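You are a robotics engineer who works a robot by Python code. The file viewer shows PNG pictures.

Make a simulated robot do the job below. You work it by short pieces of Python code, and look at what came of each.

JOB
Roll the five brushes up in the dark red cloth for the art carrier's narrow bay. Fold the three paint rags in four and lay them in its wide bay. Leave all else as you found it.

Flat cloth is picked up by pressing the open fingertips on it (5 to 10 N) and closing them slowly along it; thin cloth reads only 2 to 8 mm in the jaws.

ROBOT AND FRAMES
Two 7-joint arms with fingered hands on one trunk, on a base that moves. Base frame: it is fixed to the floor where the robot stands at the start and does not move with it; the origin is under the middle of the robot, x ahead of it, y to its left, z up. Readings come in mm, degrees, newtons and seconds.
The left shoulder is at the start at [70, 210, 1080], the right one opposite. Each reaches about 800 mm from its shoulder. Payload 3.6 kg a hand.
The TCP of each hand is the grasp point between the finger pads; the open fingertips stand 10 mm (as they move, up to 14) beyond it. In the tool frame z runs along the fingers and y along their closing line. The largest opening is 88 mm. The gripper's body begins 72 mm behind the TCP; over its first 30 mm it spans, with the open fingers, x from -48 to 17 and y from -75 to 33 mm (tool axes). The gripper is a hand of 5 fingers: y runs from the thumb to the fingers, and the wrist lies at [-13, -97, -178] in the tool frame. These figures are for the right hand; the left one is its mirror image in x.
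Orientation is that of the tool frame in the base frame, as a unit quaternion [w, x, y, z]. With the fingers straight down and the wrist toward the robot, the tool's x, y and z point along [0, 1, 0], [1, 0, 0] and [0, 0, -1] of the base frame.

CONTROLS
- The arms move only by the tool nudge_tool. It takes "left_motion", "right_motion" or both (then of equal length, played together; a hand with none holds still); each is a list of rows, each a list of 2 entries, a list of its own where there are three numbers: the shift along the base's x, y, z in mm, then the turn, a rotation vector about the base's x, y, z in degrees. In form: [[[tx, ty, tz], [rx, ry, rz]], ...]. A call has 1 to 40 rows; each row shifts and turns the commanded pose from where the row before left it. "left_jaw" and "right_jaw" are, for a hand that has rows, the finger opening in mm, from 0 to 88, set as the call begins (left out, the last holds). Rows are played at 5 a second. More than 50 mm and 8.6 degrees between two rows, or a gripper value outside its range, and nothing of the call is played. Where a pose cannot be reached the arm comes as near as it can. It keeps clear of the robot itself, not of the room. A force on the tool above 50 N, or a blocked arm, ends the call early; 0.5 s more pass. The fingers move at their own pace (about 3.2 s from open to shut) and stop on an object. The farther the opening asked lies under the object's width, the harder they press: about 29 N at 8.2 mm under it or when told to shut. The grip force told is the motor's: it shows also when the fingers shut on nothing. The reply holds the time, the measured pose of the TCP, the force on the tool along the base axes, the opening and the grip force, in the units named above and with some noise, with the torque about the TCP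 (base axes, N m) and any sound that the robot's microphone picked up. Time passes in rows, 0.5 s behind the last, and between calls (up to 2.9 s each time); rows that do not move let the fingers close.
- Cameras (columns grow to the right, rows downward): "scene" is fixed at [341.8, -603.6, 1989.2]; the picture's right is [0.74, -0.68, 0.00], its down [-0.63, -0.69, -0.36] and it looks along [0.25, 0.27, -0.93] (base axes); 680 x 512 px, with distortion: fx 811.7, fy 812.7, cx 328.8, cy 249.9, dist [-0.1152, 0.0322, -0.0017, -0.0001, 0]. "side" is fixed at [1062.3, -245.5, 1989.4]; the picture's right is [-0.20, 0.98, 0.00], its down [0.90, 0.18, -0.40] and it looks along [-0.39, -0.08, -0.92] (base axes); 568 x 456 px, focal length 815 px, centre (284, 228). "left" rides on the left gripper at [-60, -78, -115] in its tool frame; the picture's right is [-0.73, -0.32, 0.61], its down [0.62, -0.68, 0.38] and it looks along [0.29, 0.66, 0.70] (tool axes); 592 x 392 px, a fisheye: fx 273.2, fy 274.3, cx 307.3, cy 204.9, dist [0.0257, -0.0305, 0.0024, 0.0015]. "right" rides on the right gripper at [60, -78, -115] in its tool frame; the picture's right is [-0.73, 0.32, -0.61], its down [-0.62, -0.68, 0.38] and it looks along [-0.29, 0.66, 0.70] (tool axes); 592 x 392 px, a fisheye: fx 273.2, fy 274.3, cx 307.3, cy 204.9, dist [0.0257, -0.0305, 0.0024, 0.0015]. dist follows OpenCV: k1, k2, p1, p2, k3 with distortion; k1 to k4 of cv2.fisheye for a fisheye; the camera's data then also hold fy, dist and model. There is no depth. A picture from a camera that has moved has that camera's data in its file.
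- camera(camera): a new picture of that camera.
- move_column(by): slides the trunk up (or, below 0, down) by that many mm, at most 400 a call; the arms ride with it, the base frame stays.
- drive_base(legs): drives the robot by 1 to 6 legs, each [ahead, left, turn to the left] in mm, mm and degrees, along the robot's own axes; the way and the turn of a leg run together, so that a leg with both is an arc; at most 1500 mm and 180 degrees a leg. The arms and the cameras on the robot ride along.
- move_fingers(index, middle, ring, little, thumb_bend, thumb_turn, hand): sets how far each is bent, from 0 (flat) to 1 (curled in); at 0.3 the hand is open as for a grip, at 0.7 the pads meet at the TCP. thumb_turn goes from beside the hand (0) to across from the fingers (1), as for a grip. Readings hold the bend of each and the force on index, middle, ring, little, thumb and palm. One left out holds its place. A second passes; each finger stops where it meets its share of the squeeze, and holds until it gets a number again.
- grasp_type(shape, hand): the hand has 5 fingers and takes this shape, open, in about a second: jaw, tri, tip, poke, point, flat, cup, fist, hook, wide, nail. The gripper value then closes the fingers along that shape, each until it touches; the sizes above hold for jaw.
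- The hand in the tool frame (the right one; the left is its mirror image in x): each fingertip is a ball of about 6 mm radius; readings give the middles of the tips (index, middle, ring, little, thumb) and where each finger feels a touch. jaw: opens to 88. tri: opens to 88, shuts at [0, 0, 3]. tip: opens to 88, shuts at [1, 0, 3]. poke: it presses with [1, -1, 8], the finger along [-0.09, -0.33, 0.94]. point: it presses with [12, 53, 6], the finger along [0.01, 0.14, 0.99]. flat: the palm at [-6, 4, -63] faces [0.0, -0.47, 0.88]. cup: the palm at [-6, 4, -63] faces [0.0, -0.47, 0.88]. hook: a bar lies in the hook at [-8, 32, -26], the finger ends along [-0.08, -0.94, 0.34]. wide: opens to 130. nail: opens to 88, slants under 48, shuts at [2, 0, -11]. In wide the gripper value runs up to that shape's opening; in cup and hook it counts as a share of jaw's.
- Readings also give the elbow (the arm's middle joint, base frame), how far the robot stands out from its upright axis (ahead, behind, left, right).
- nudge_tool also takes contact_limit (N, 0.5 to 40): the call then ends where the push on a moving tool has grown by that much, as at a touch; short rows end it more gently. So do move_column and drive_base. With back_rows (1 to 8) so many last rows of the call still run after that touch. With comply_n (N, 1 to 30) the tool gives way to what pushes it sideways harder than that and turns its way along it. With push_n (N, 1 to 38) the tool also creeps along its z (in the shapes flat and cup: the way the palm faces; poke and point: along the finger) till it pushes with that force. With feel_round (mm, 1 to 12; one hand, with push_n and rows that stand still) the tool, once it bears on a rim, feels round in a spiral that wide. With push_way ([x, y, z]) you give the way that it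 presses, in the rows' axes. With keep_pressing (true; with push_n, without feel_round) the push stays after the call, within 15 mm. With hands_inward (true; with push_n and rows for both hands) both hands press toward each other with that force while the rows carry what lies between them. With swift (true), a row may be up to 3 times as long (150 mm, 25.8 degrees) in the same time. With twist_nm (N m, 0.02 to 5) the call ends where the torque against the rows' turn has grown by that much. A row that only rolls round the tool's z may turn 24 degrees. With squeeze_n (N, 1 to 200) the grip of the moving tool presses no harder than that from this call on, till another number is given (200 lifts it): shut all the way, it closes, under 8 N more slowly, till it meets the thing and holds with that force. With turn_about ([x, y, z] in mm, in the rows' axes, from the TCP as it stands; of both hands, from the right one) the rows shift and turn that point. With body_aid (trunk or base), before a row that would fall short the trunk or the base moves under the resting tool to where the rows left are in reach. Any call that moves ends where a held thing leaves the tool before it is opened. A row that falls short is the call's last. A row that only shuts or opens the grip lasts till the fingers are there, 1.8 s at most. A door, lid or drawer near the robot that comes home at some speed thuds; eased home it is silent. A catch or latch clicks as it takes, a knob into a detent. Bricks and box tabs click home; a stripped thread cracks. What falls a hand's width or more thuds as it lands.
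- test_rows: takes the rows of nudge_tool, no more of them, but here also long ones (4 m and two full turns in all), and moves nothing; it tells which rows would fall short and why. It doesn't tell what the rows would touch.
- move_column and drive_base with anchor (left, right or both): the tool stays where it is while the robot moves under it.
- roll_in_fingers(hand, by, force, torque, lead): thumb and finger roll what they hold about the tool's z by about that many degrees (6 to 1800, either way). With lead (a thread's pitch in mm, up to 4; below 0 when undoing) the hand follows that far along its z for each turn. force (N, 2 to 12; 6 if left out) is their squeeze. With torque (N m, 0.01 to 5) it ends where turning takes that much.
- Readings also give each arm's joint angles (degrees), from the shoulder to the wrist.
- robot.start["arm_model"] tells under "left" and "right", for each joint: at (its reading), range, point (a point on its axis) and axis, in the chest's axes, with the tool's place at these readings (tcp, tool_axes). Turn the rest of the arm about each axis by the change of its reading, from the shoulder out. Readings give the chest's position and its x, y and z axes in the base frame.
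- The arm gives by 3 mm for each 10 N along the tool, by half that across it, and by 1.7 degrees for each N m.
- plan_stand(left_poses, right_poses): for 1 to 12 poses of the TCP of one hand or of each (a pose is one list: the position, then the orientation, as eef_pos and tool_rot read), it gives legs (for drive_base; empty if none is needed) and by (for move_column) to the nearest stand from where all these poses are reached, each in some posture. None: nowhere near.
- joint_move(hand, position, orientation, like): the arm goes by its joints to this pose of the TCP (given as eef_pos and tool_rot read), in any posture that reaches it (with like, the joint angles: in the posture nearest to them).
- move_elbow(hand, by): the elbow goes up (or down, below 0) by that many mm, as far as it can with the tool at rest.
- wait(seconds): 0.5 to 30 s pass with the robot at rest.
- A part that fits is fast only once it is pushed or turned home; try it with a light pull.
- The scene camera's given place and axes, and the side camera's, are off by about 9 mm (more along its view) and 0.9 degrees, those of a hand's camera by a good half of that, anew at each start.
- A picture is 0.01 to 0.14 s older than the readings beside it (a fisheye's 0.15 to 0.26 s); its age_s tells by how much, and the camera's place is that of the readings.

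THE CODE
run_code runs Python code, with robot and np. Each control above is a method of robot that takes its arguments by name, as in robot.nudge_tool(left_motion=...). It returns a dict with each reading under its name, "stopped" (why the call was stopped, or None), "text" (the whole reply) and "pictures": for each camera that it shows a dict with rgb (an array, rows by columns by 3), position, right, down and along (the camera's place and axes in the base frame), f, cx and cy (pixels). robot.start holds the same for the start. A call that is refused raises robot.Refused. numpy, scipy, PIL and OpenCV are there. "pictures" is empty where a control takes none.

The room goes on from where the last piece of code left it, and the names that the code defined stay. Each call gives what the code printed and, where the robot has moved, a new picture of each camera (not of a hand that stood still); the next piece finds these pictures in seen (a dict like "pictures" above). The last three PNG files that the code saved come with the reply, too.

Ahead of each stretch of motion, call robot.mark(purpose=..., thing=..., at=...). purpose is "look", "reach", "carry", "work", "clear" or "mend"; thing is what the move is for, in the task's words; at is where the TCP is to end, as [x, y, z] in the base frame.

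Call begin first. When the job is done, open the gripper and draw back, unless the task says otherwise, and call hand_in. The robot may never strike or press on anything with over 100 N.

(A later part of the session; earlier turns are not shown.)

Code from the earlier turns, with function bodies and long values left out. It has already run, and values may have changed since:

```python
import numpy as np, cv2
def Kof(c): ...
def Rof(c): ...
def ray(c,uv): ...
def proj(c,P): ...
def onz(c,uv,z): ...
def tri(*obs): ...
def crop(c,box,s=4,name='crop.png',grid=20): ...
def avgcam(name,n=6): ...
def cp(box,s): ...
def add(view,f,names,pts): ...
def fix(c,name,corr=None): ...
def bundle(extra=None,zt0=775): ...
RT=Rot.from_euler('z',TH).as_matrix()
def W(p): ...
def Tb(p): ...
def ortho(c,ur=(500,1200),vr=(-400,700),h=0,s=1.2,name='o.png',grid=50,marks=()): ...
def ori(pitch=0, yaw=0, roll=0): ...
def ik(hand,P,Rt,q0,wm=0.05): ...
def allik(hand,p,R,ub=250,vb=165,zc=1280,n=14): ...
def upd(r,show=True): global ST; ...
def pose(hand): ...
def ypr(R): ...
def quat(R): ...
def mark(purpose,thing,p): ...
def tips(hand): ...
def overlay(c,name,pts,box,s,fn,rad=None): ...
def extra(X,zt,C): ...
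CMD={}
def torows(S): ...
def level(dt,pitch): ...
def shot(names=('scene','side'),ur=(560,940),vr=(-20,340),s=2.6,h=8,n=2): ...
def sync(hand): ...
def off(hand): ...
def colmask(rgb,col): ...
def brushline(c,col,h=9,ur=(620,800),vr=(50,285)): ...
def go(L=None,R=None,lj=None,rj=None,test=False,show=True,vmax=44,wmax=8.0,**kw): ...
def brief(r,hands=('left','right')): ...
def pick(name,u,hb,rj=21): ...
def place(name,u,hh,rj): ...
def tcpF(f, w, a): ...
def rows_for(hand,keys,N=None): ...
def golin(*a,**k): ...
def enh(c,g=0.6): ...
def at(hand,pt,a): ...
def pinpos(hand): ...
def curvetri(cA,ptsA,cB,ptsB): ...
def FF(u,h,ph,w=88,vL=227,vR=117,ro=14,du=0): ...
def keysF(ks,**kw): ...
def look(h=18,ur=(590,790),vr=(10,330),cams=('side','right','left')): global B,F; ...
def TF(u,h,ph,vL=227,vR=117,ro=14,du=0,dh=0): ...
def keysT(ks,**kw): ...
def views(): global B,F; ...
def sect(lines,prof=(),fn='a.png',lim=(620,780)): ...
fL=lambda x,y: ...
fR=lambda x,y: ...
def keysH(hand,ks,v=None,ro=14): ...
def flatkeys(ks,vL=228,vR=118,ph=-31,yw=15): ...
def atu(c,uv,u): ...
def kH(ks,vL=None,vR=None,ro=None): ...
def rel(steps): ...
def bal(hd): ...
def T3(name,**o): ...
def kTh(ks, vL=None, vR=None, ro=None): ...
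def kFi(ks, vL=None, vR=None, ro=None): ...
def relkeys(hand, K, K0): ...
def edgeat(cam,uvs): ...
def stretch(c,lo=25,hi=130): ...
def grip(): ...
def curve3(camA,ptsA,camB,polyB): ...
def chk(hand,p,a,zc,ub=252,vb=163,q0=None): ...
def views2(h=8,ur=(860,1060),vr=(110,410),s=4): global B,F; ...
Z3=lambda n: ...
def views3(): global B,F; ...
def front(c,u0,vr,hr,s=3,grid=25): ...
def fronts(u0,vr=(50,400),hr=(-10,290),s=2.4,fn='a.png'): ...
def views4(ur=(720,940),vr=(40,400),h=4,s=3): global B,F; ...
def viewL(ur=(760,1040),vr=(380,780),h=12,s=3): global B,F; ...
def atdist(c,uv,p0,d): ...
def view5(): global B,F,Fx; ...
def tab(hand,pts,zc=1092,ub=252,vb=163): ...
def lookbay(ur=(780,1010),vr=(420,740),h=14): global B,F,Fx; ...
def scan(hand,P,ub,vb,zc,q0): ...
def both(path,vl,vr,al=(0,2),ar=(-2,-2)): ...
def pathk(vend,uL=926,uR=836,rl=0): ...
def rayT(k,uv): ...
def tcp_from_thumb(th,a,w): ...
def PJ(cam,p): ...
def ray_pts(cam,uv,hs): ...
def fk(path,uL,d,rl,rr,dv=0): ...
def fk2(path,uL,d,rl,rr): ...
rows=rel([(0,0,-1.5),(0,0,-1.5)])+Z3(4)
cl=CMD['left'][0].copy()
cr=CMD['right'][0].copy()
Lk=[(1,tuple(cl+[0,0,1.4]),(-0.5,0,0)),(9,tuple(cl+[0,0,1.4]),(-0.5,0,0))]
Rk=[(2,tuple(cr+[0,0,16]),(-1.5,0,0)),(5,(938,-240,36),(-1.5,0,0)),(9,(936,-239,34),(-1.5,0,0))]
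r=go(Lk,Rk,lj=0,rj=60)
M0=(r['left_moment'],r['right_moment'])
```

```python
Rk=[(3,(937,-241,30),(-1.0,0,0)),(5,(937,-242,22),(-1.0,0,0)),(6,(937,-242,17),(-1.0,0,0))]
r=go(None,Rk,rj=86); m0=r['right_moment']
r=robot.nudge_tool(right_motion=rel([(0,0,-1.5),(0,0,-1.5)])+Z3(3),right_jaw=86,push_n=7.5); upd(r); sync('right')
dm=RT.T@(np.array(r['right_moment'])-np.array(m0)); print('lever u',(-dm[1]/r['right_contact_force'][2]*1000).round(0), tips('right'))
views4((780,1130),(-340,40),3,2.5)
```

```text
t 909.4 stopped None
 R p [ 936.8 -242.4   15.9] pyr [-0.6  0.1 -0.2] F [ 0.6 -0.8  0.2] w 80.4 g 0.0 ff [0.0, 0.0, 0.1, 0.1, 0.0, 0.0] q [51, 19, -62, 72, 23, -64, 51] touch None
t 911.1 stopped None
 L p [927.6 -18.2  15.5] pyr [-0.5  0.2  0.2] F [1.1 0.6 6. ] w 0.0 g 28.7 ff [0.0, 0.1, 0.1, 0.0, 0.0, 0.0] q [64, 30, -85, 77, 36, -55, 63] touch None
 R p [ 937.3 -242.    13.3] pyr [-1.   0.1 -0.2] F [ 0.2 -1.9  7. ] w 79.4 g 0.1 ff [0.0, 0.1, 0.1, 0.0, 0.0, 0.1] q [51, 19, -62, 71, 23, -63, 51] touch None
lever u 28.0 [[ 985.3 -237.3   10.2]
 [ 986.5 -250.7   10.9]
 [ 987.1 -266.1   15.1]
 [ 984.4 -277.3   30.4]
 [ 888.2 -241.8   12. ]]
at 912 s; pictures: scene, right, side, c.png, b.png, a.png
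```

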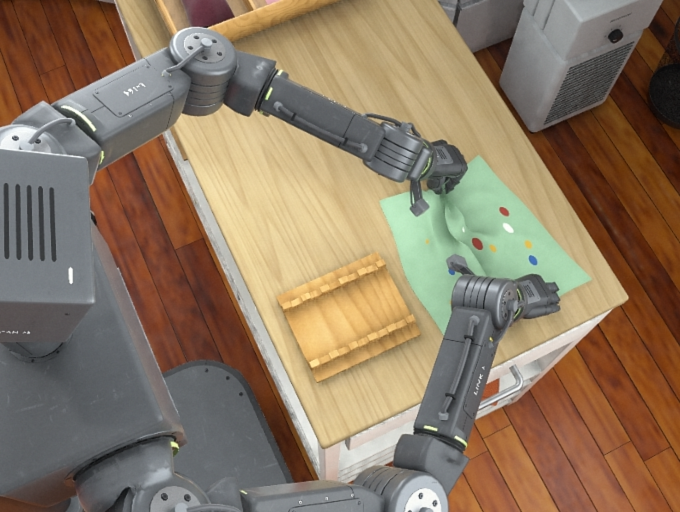

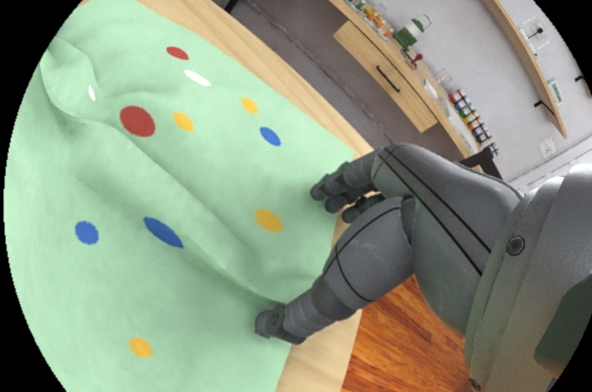

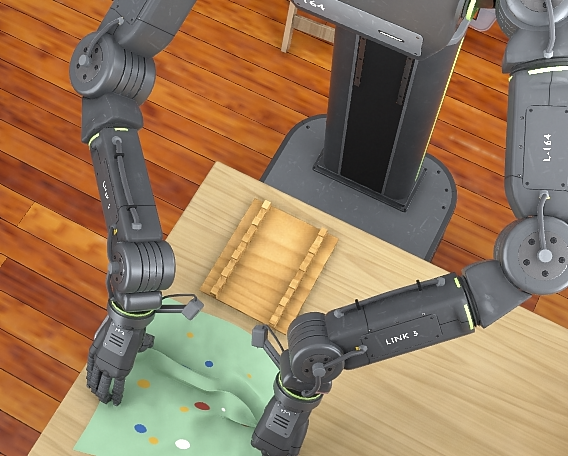

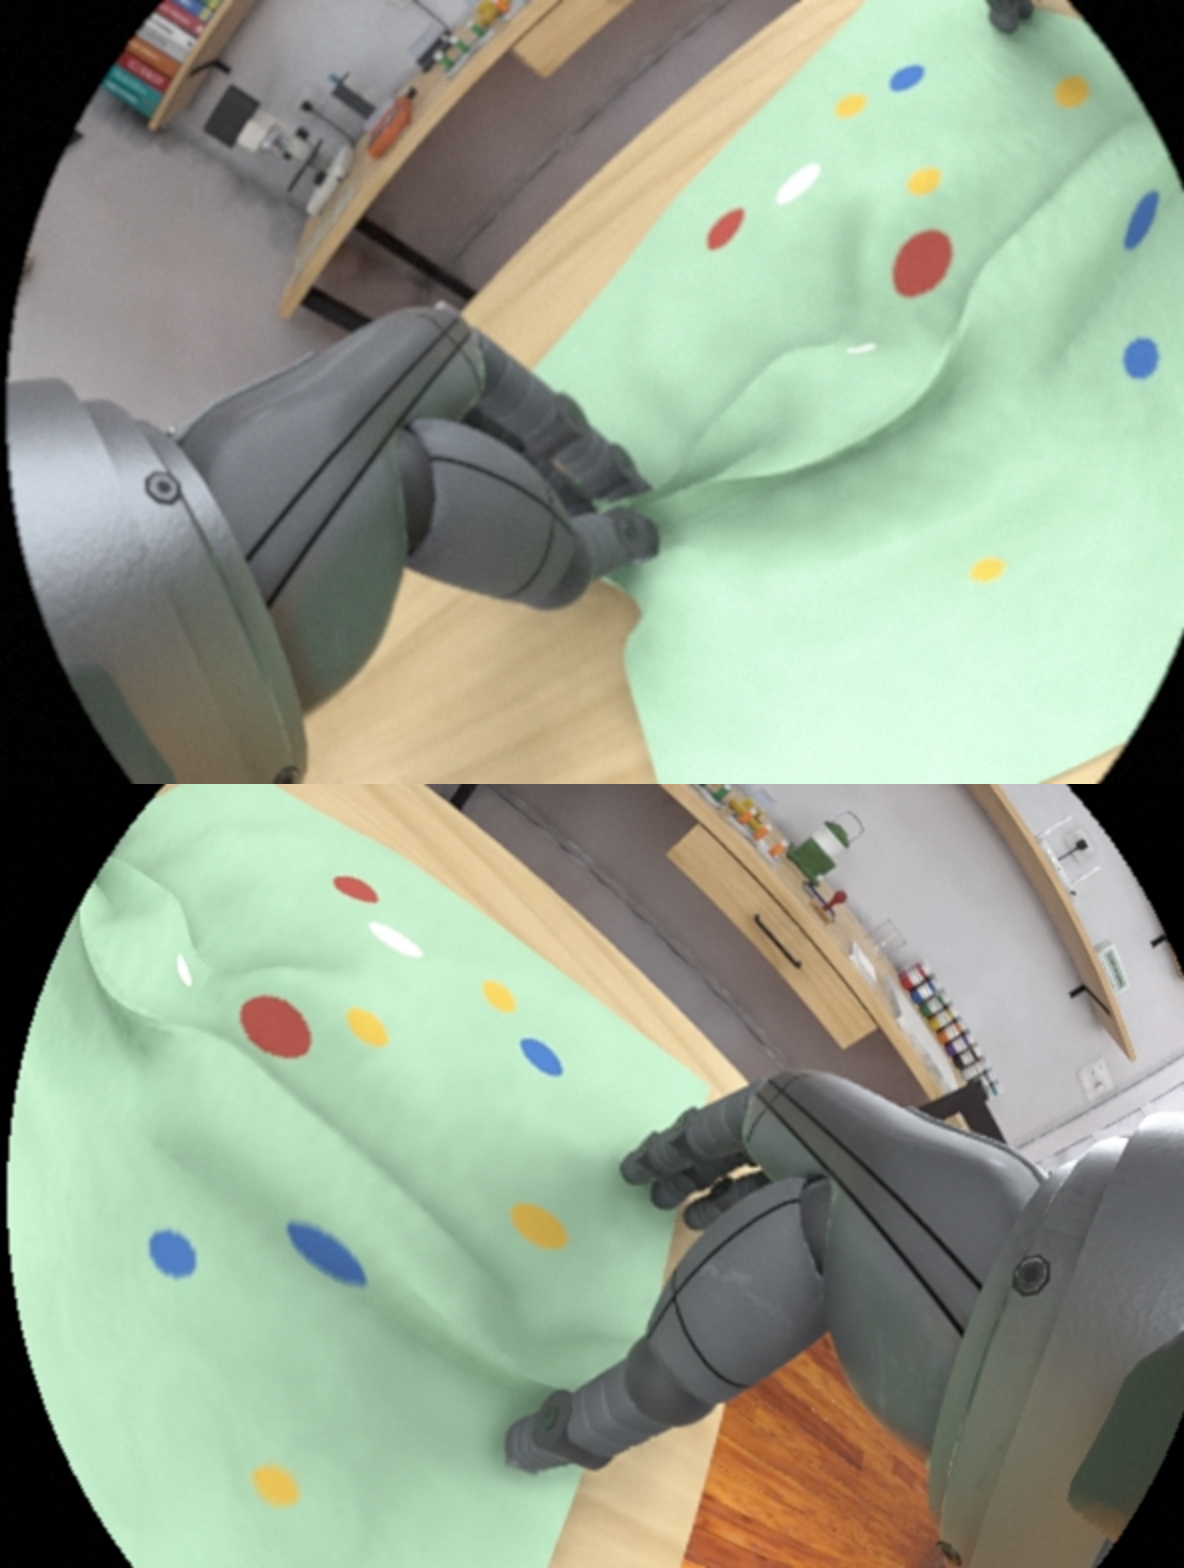

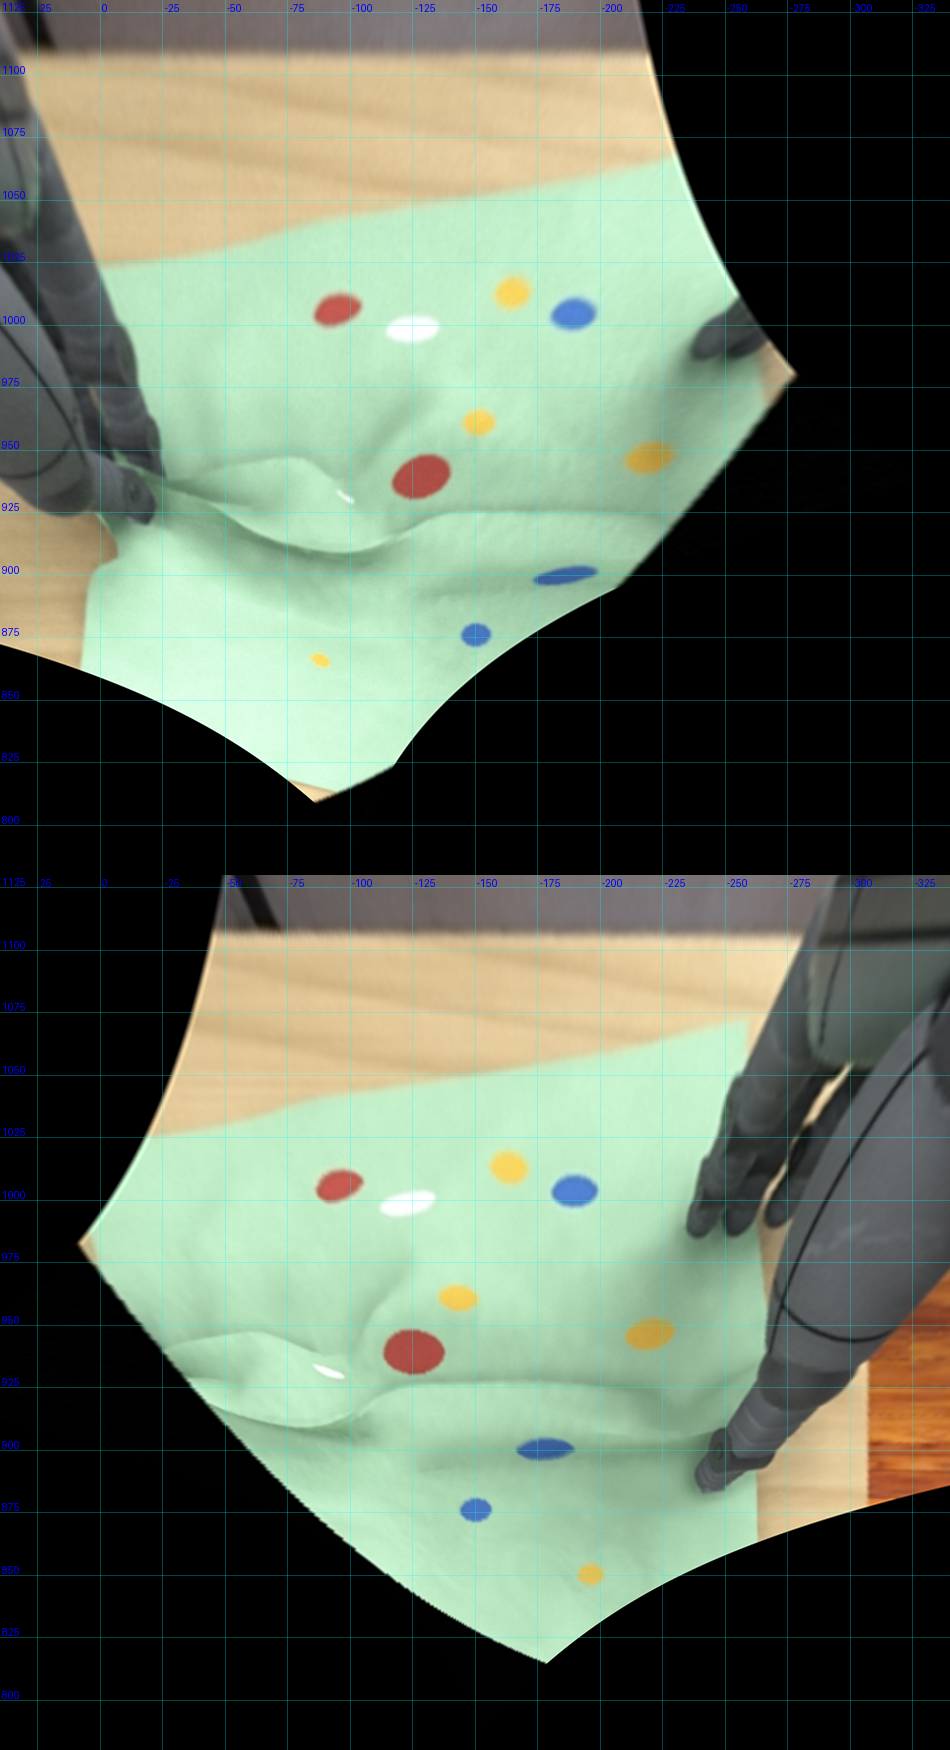

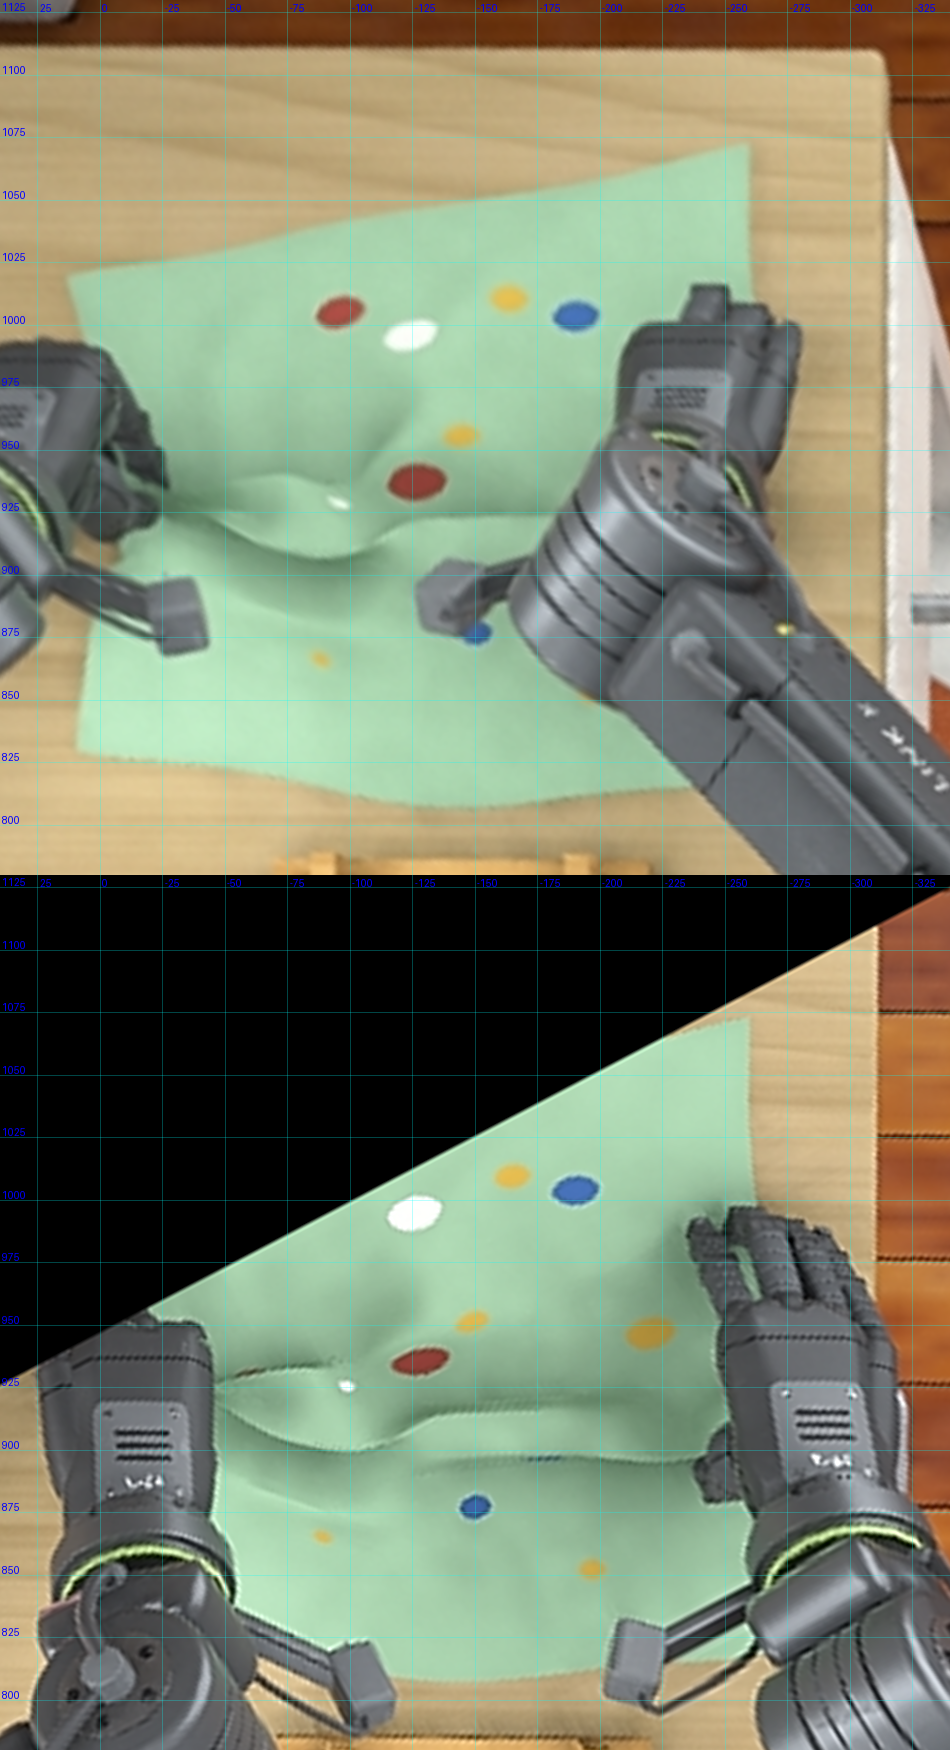

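```python
cr=CMD['right'][0].copy()
r=go(None,[(2,tuple(cr),(-1.5,0,0)),(7,tuple(cr),(-1.5,0,0))],rj=46,push_n=7.5)
dm=RT.T@(np.array(r['right_moment'])-np.array(m0)); print('lever u',(-dm[1]/r['right_contact_force'][2]*1000).round(0), tips('right'))
views4((780,1130),(-340,40),3,2.5)
```

```text
t 916.4 stopped None
 R p [ 937.8 -242.    13.8] pyr [-1.1  0.1  0.1] F [ 2.3 -0.6  5.4] w 20.2 g 2.8 ff [0.0, 0.1, 0.0, 0.0, 0.0, 0.0] q [51, 19, -62, 72, 23, -62, 51] touch None
lever u 7.0 [[ 948.8 -237.2   11.9]
 [ 953.7 -250.6   11.3]
 [ 949.5 -265.2   13.8]
 [ 950.  -276.9   23.7]
 [ 928.6 -241.4   13.4]]
at 916 s; pictures: scene, right, side, c.png, b.png, a.png
```

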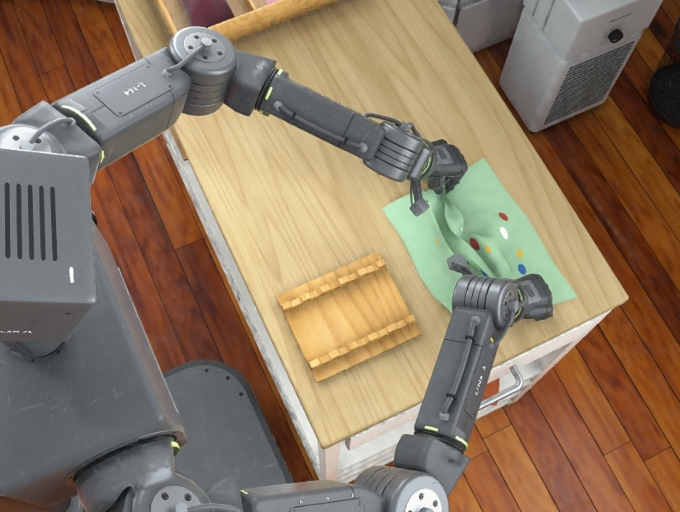

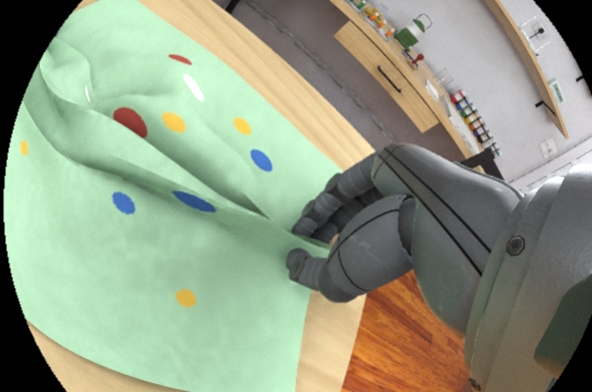

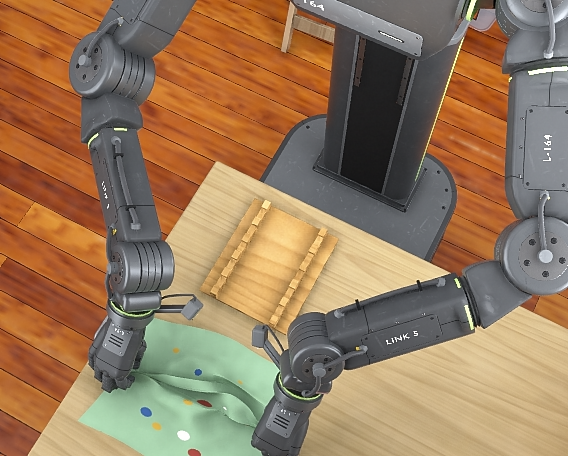

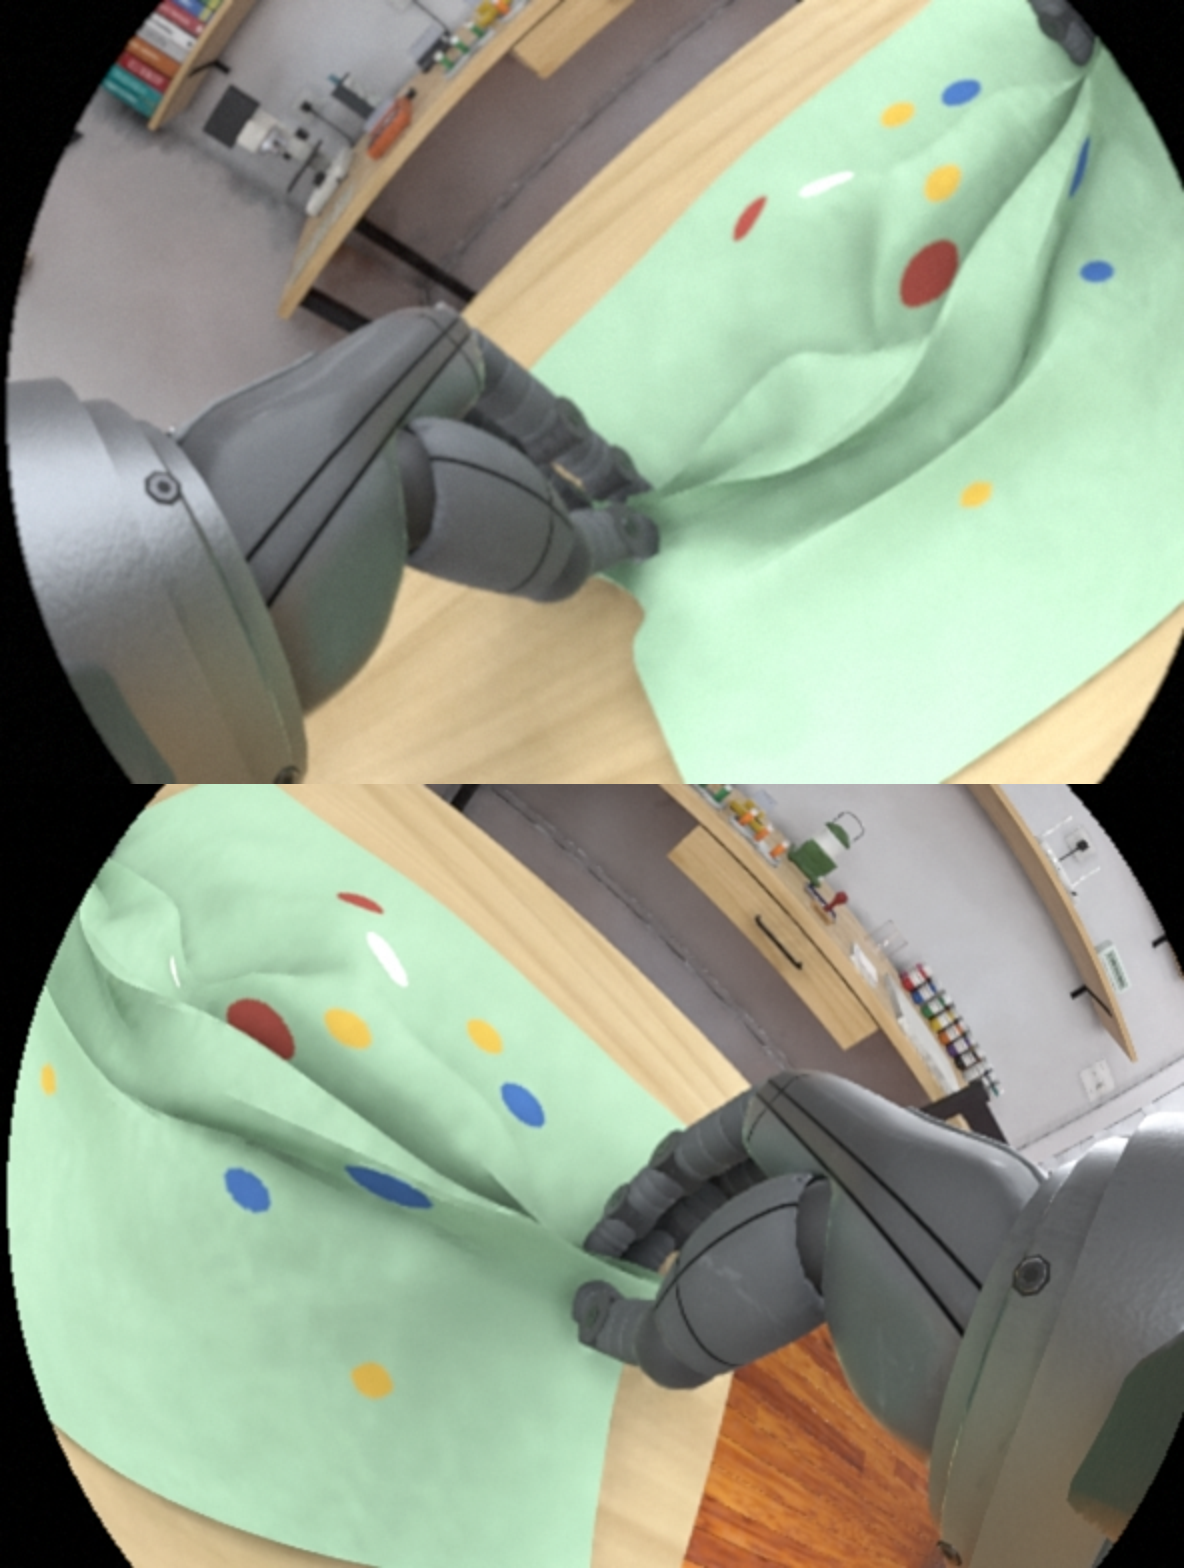

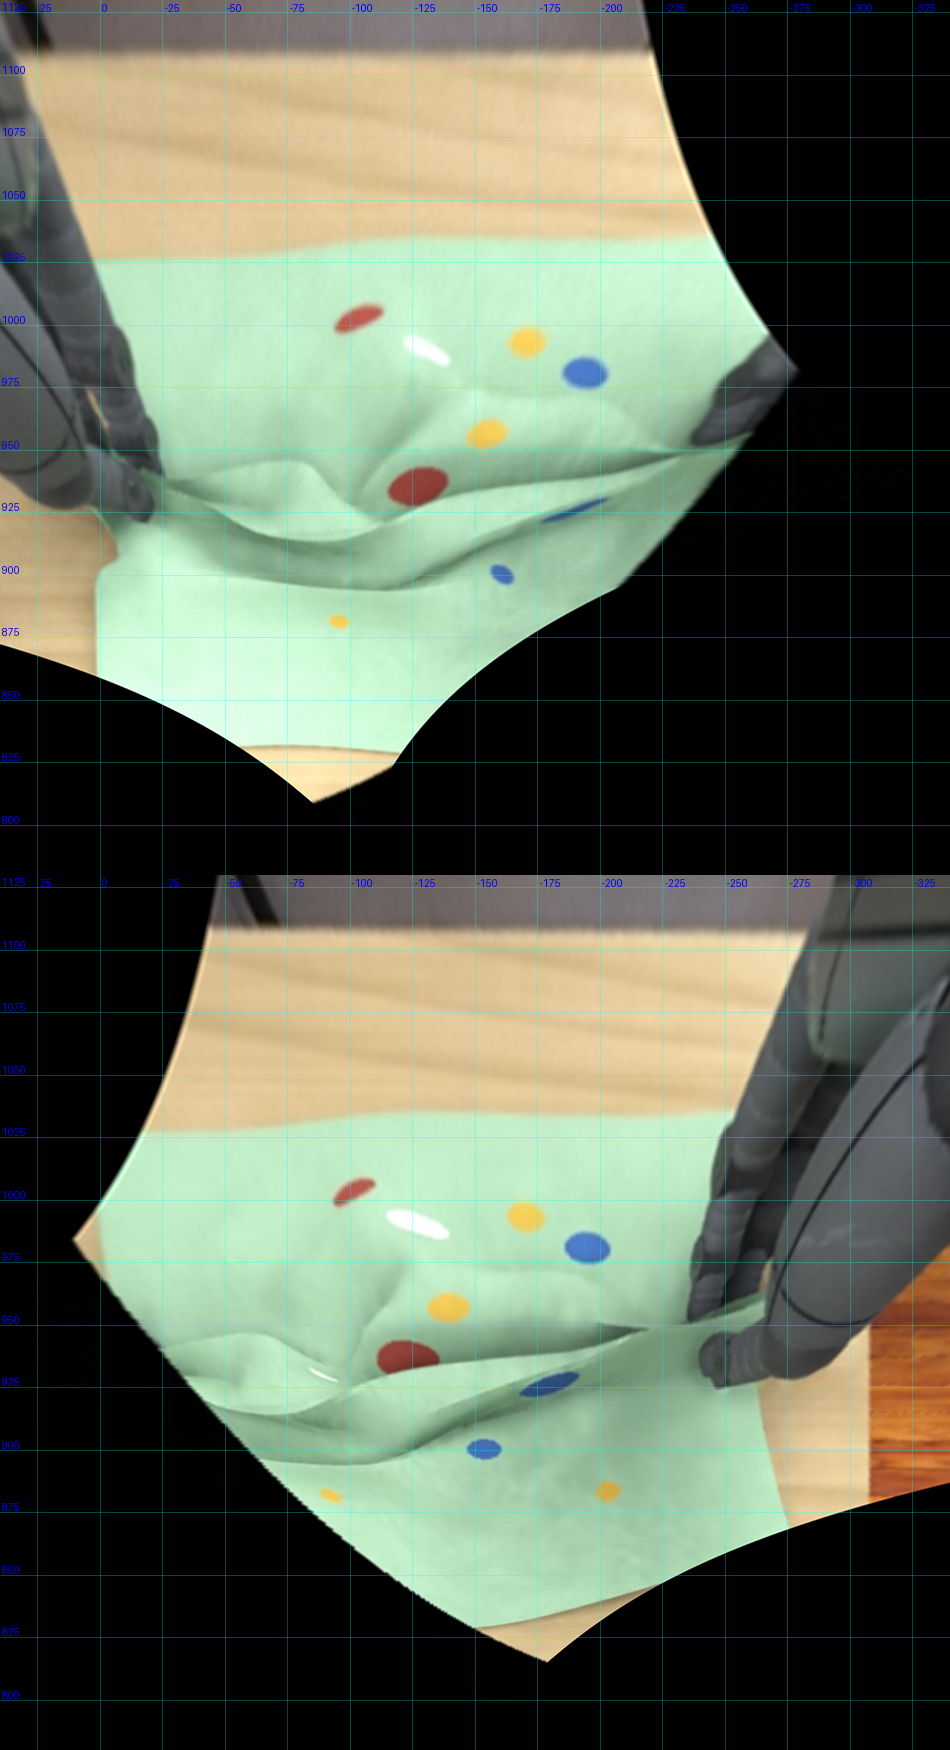

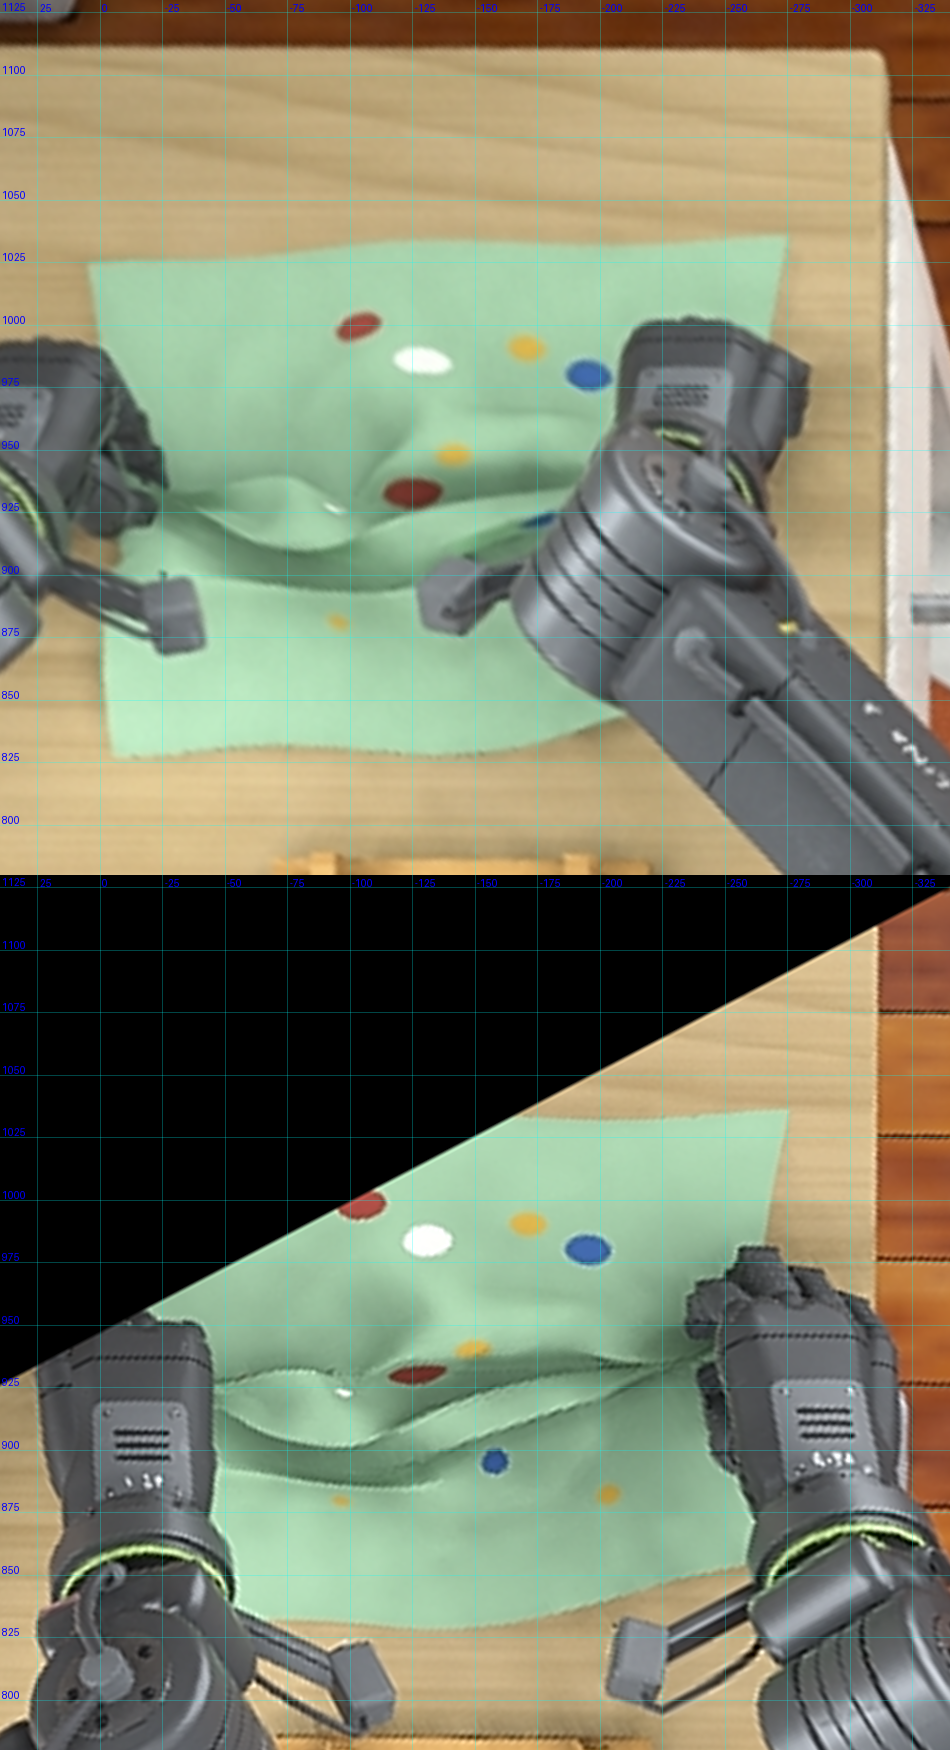

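```python
B={k:avgcam(k,6) for k in ('left','right')}; F={k:fix(B[k],k) for k in B}; Fx=F
crop(enh(B['right'],.9),(150,150,370,320),6,'a.png',10)
crop(enh(B['left'],.9),(270,130,490,330),6,'b.png',10)
T3('red',left=(465,137),right=(130,122)); T3('yel',left=(471,92),right=(174,122)); T3('blue',left=(540,83),right=(194,201)); T3('blue2',left=(548,135),right=(124,202))
```

```text
red [ 929.9 -125.3    9.5] [0.7, 0.7]
yel [ 941.2 -145.2   20.1] [0.5, 0.5]
blue [ 916.9 -180.    16. ] [0.3, 0.3]
blue2 [ 894.9 -155.7   13.1] [0.3, 0.3]
at 916 s; pictures: a.png, b.png
```

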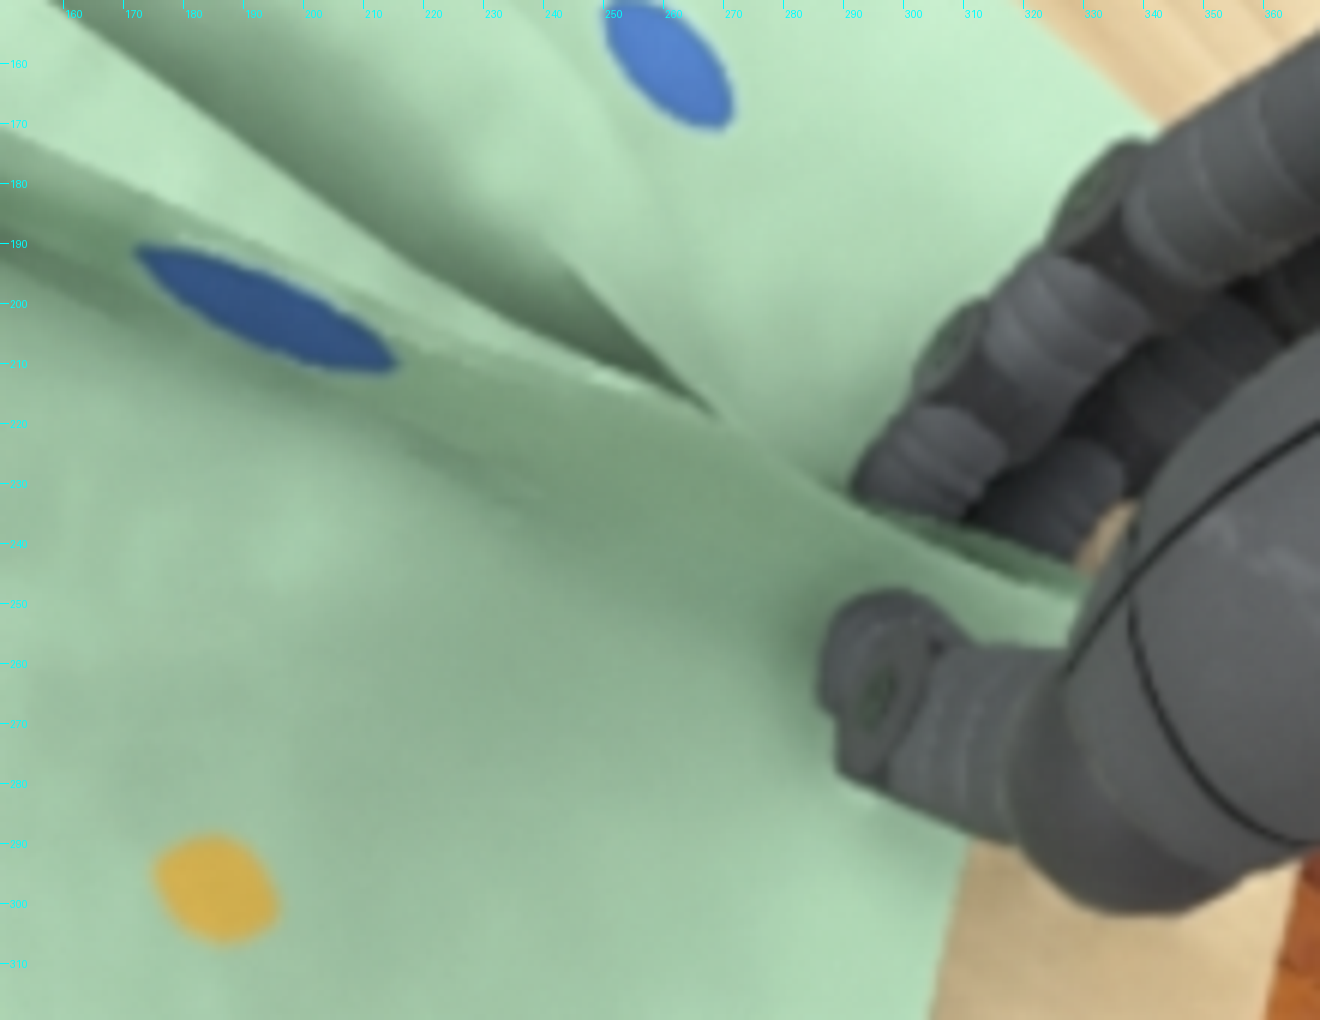

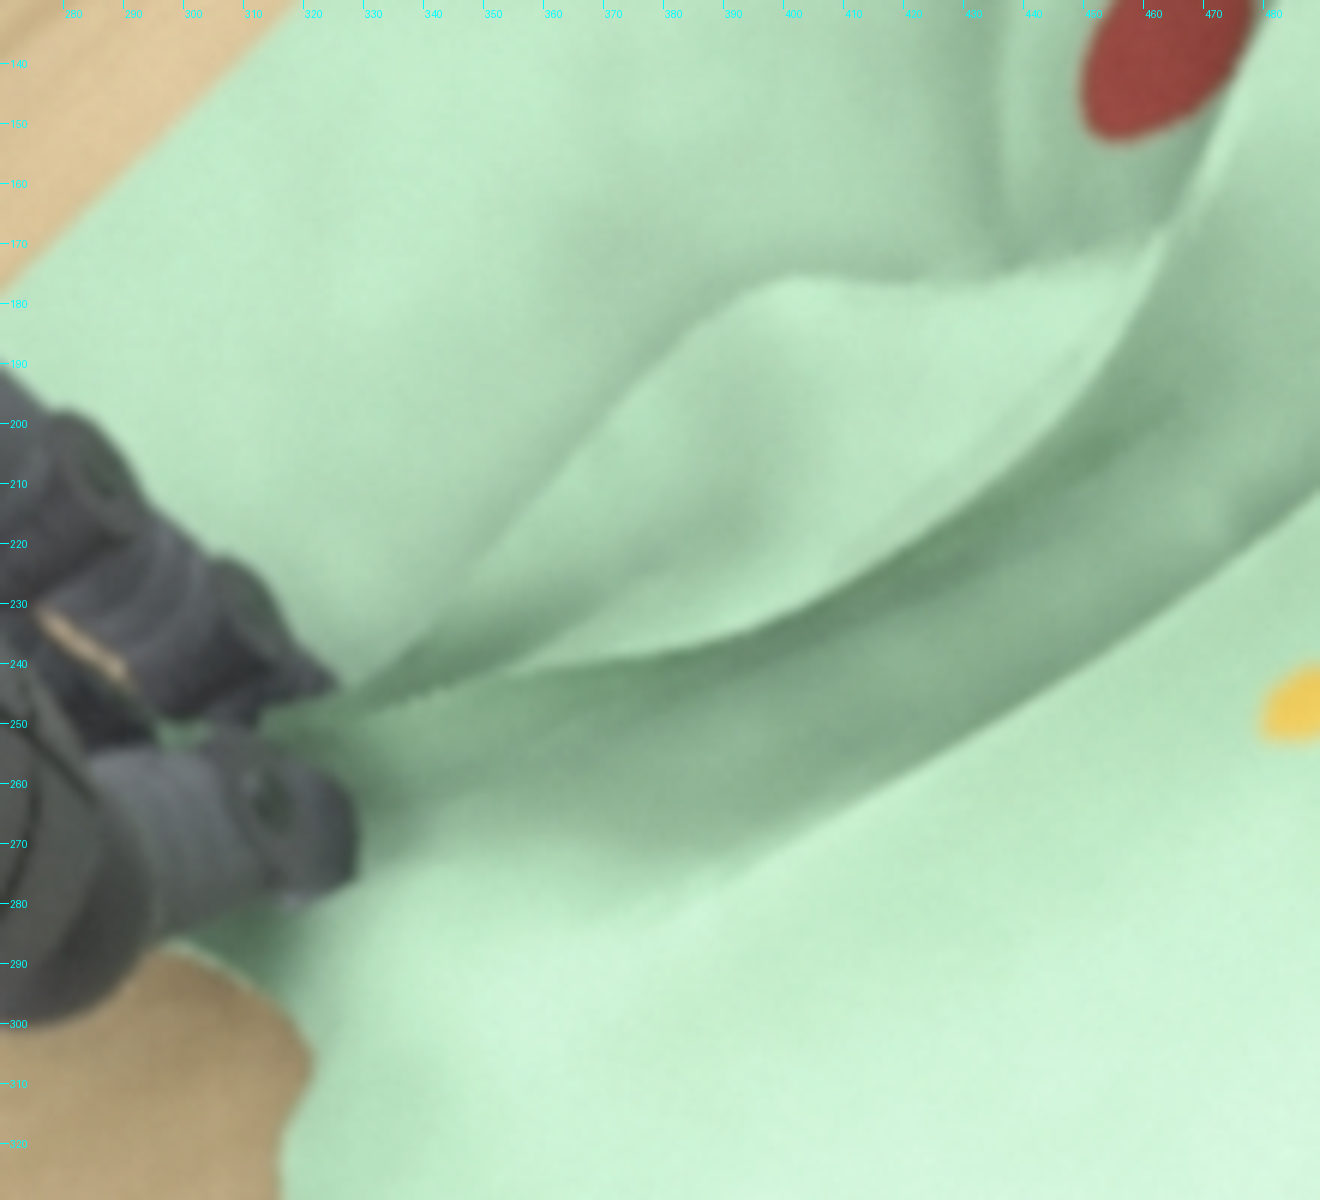

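```python
r=robot.nudge_tool(right_motion=rel([(0,0,1.2)])+Z3(3),right_jaw=0); upd(r,False); brief(r,['right']); sync('right')
mark('work','green paint rag',(915,-17,135))
Lk=[(3,(928,-17.5,40),(0,0,0)),(9,(915,-17,135),(0,0,0)),(10,(915,-17,135),(0,0,0))]
Rk=[(3,(935,-242,38),(0,0,0)),(9,(915,-243,131),(0,0,0)),(10,(915,-243,131),(0,0,0))]
r=go(Lk,Rk,test=True)
if 'every row' in r['text']:
    go(Lk,Rk,lj=0,rj=0)
    views3(); crop(B['scene'],(370,120,620,360),4,'a.png',20); crop(B['side'],(80,290,330,456),4,'b.png',20)
```

```text
t 917.8 stopped None
 R p [ 937.2 -242.2   14.6] pyr [-1.3  0.1  0.2] F [ 2.3 -1.   5.1] w 3.6 g 29.0 ff [0.0, 0.0, 0.0, 0.0, 0.0, 0.0] q [51, 19, -62, 72, 23, -63, 51] touch None
10 every row is in reach
left fingertips at the last pose, as now bent (base frame): [[872.0, -295.0, 926.0], [874.0, -278.0, 927.0], [874.0, -266.0, 929.0], [880.0, -255.0, 940.0], [863.0, -288.0, 928.0]]
right fingertips at the last pose, as now bent (base frame): [[809.0, -502.0, 923.0], [805.0, -515.0, 924.0], [795.0, -526.0, 926.0], [793.0, -539.0, 936.0], [798.0, -502.0, 926.0]]
t 920.3 stopped None
 L p [915.3 -17.2 134.6] pyr [0.  0.1 0.3] F [0.9 0.2 0.5] w 0.0 g 29.4 ff [0.0, 0.0, 0.0, 0.0, 0.0, 0.1] q [74, 36, -81, 92, 45, -69, 61] touch None
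 R p [ 915.  -243.1  130.2] pyr [-0.   0.1 -0.3] F [ 0.7 -0.8 -0.9] w 0.0 g 28.6 ff [0.0, 0.1, 0.0, 0.1, 0.1, 0.0] q [64, 27, -67, 90, 36, -78, 57] touch None
at 922 s; pictures: scene, right, left, side, c.png, a.png, b.png
```

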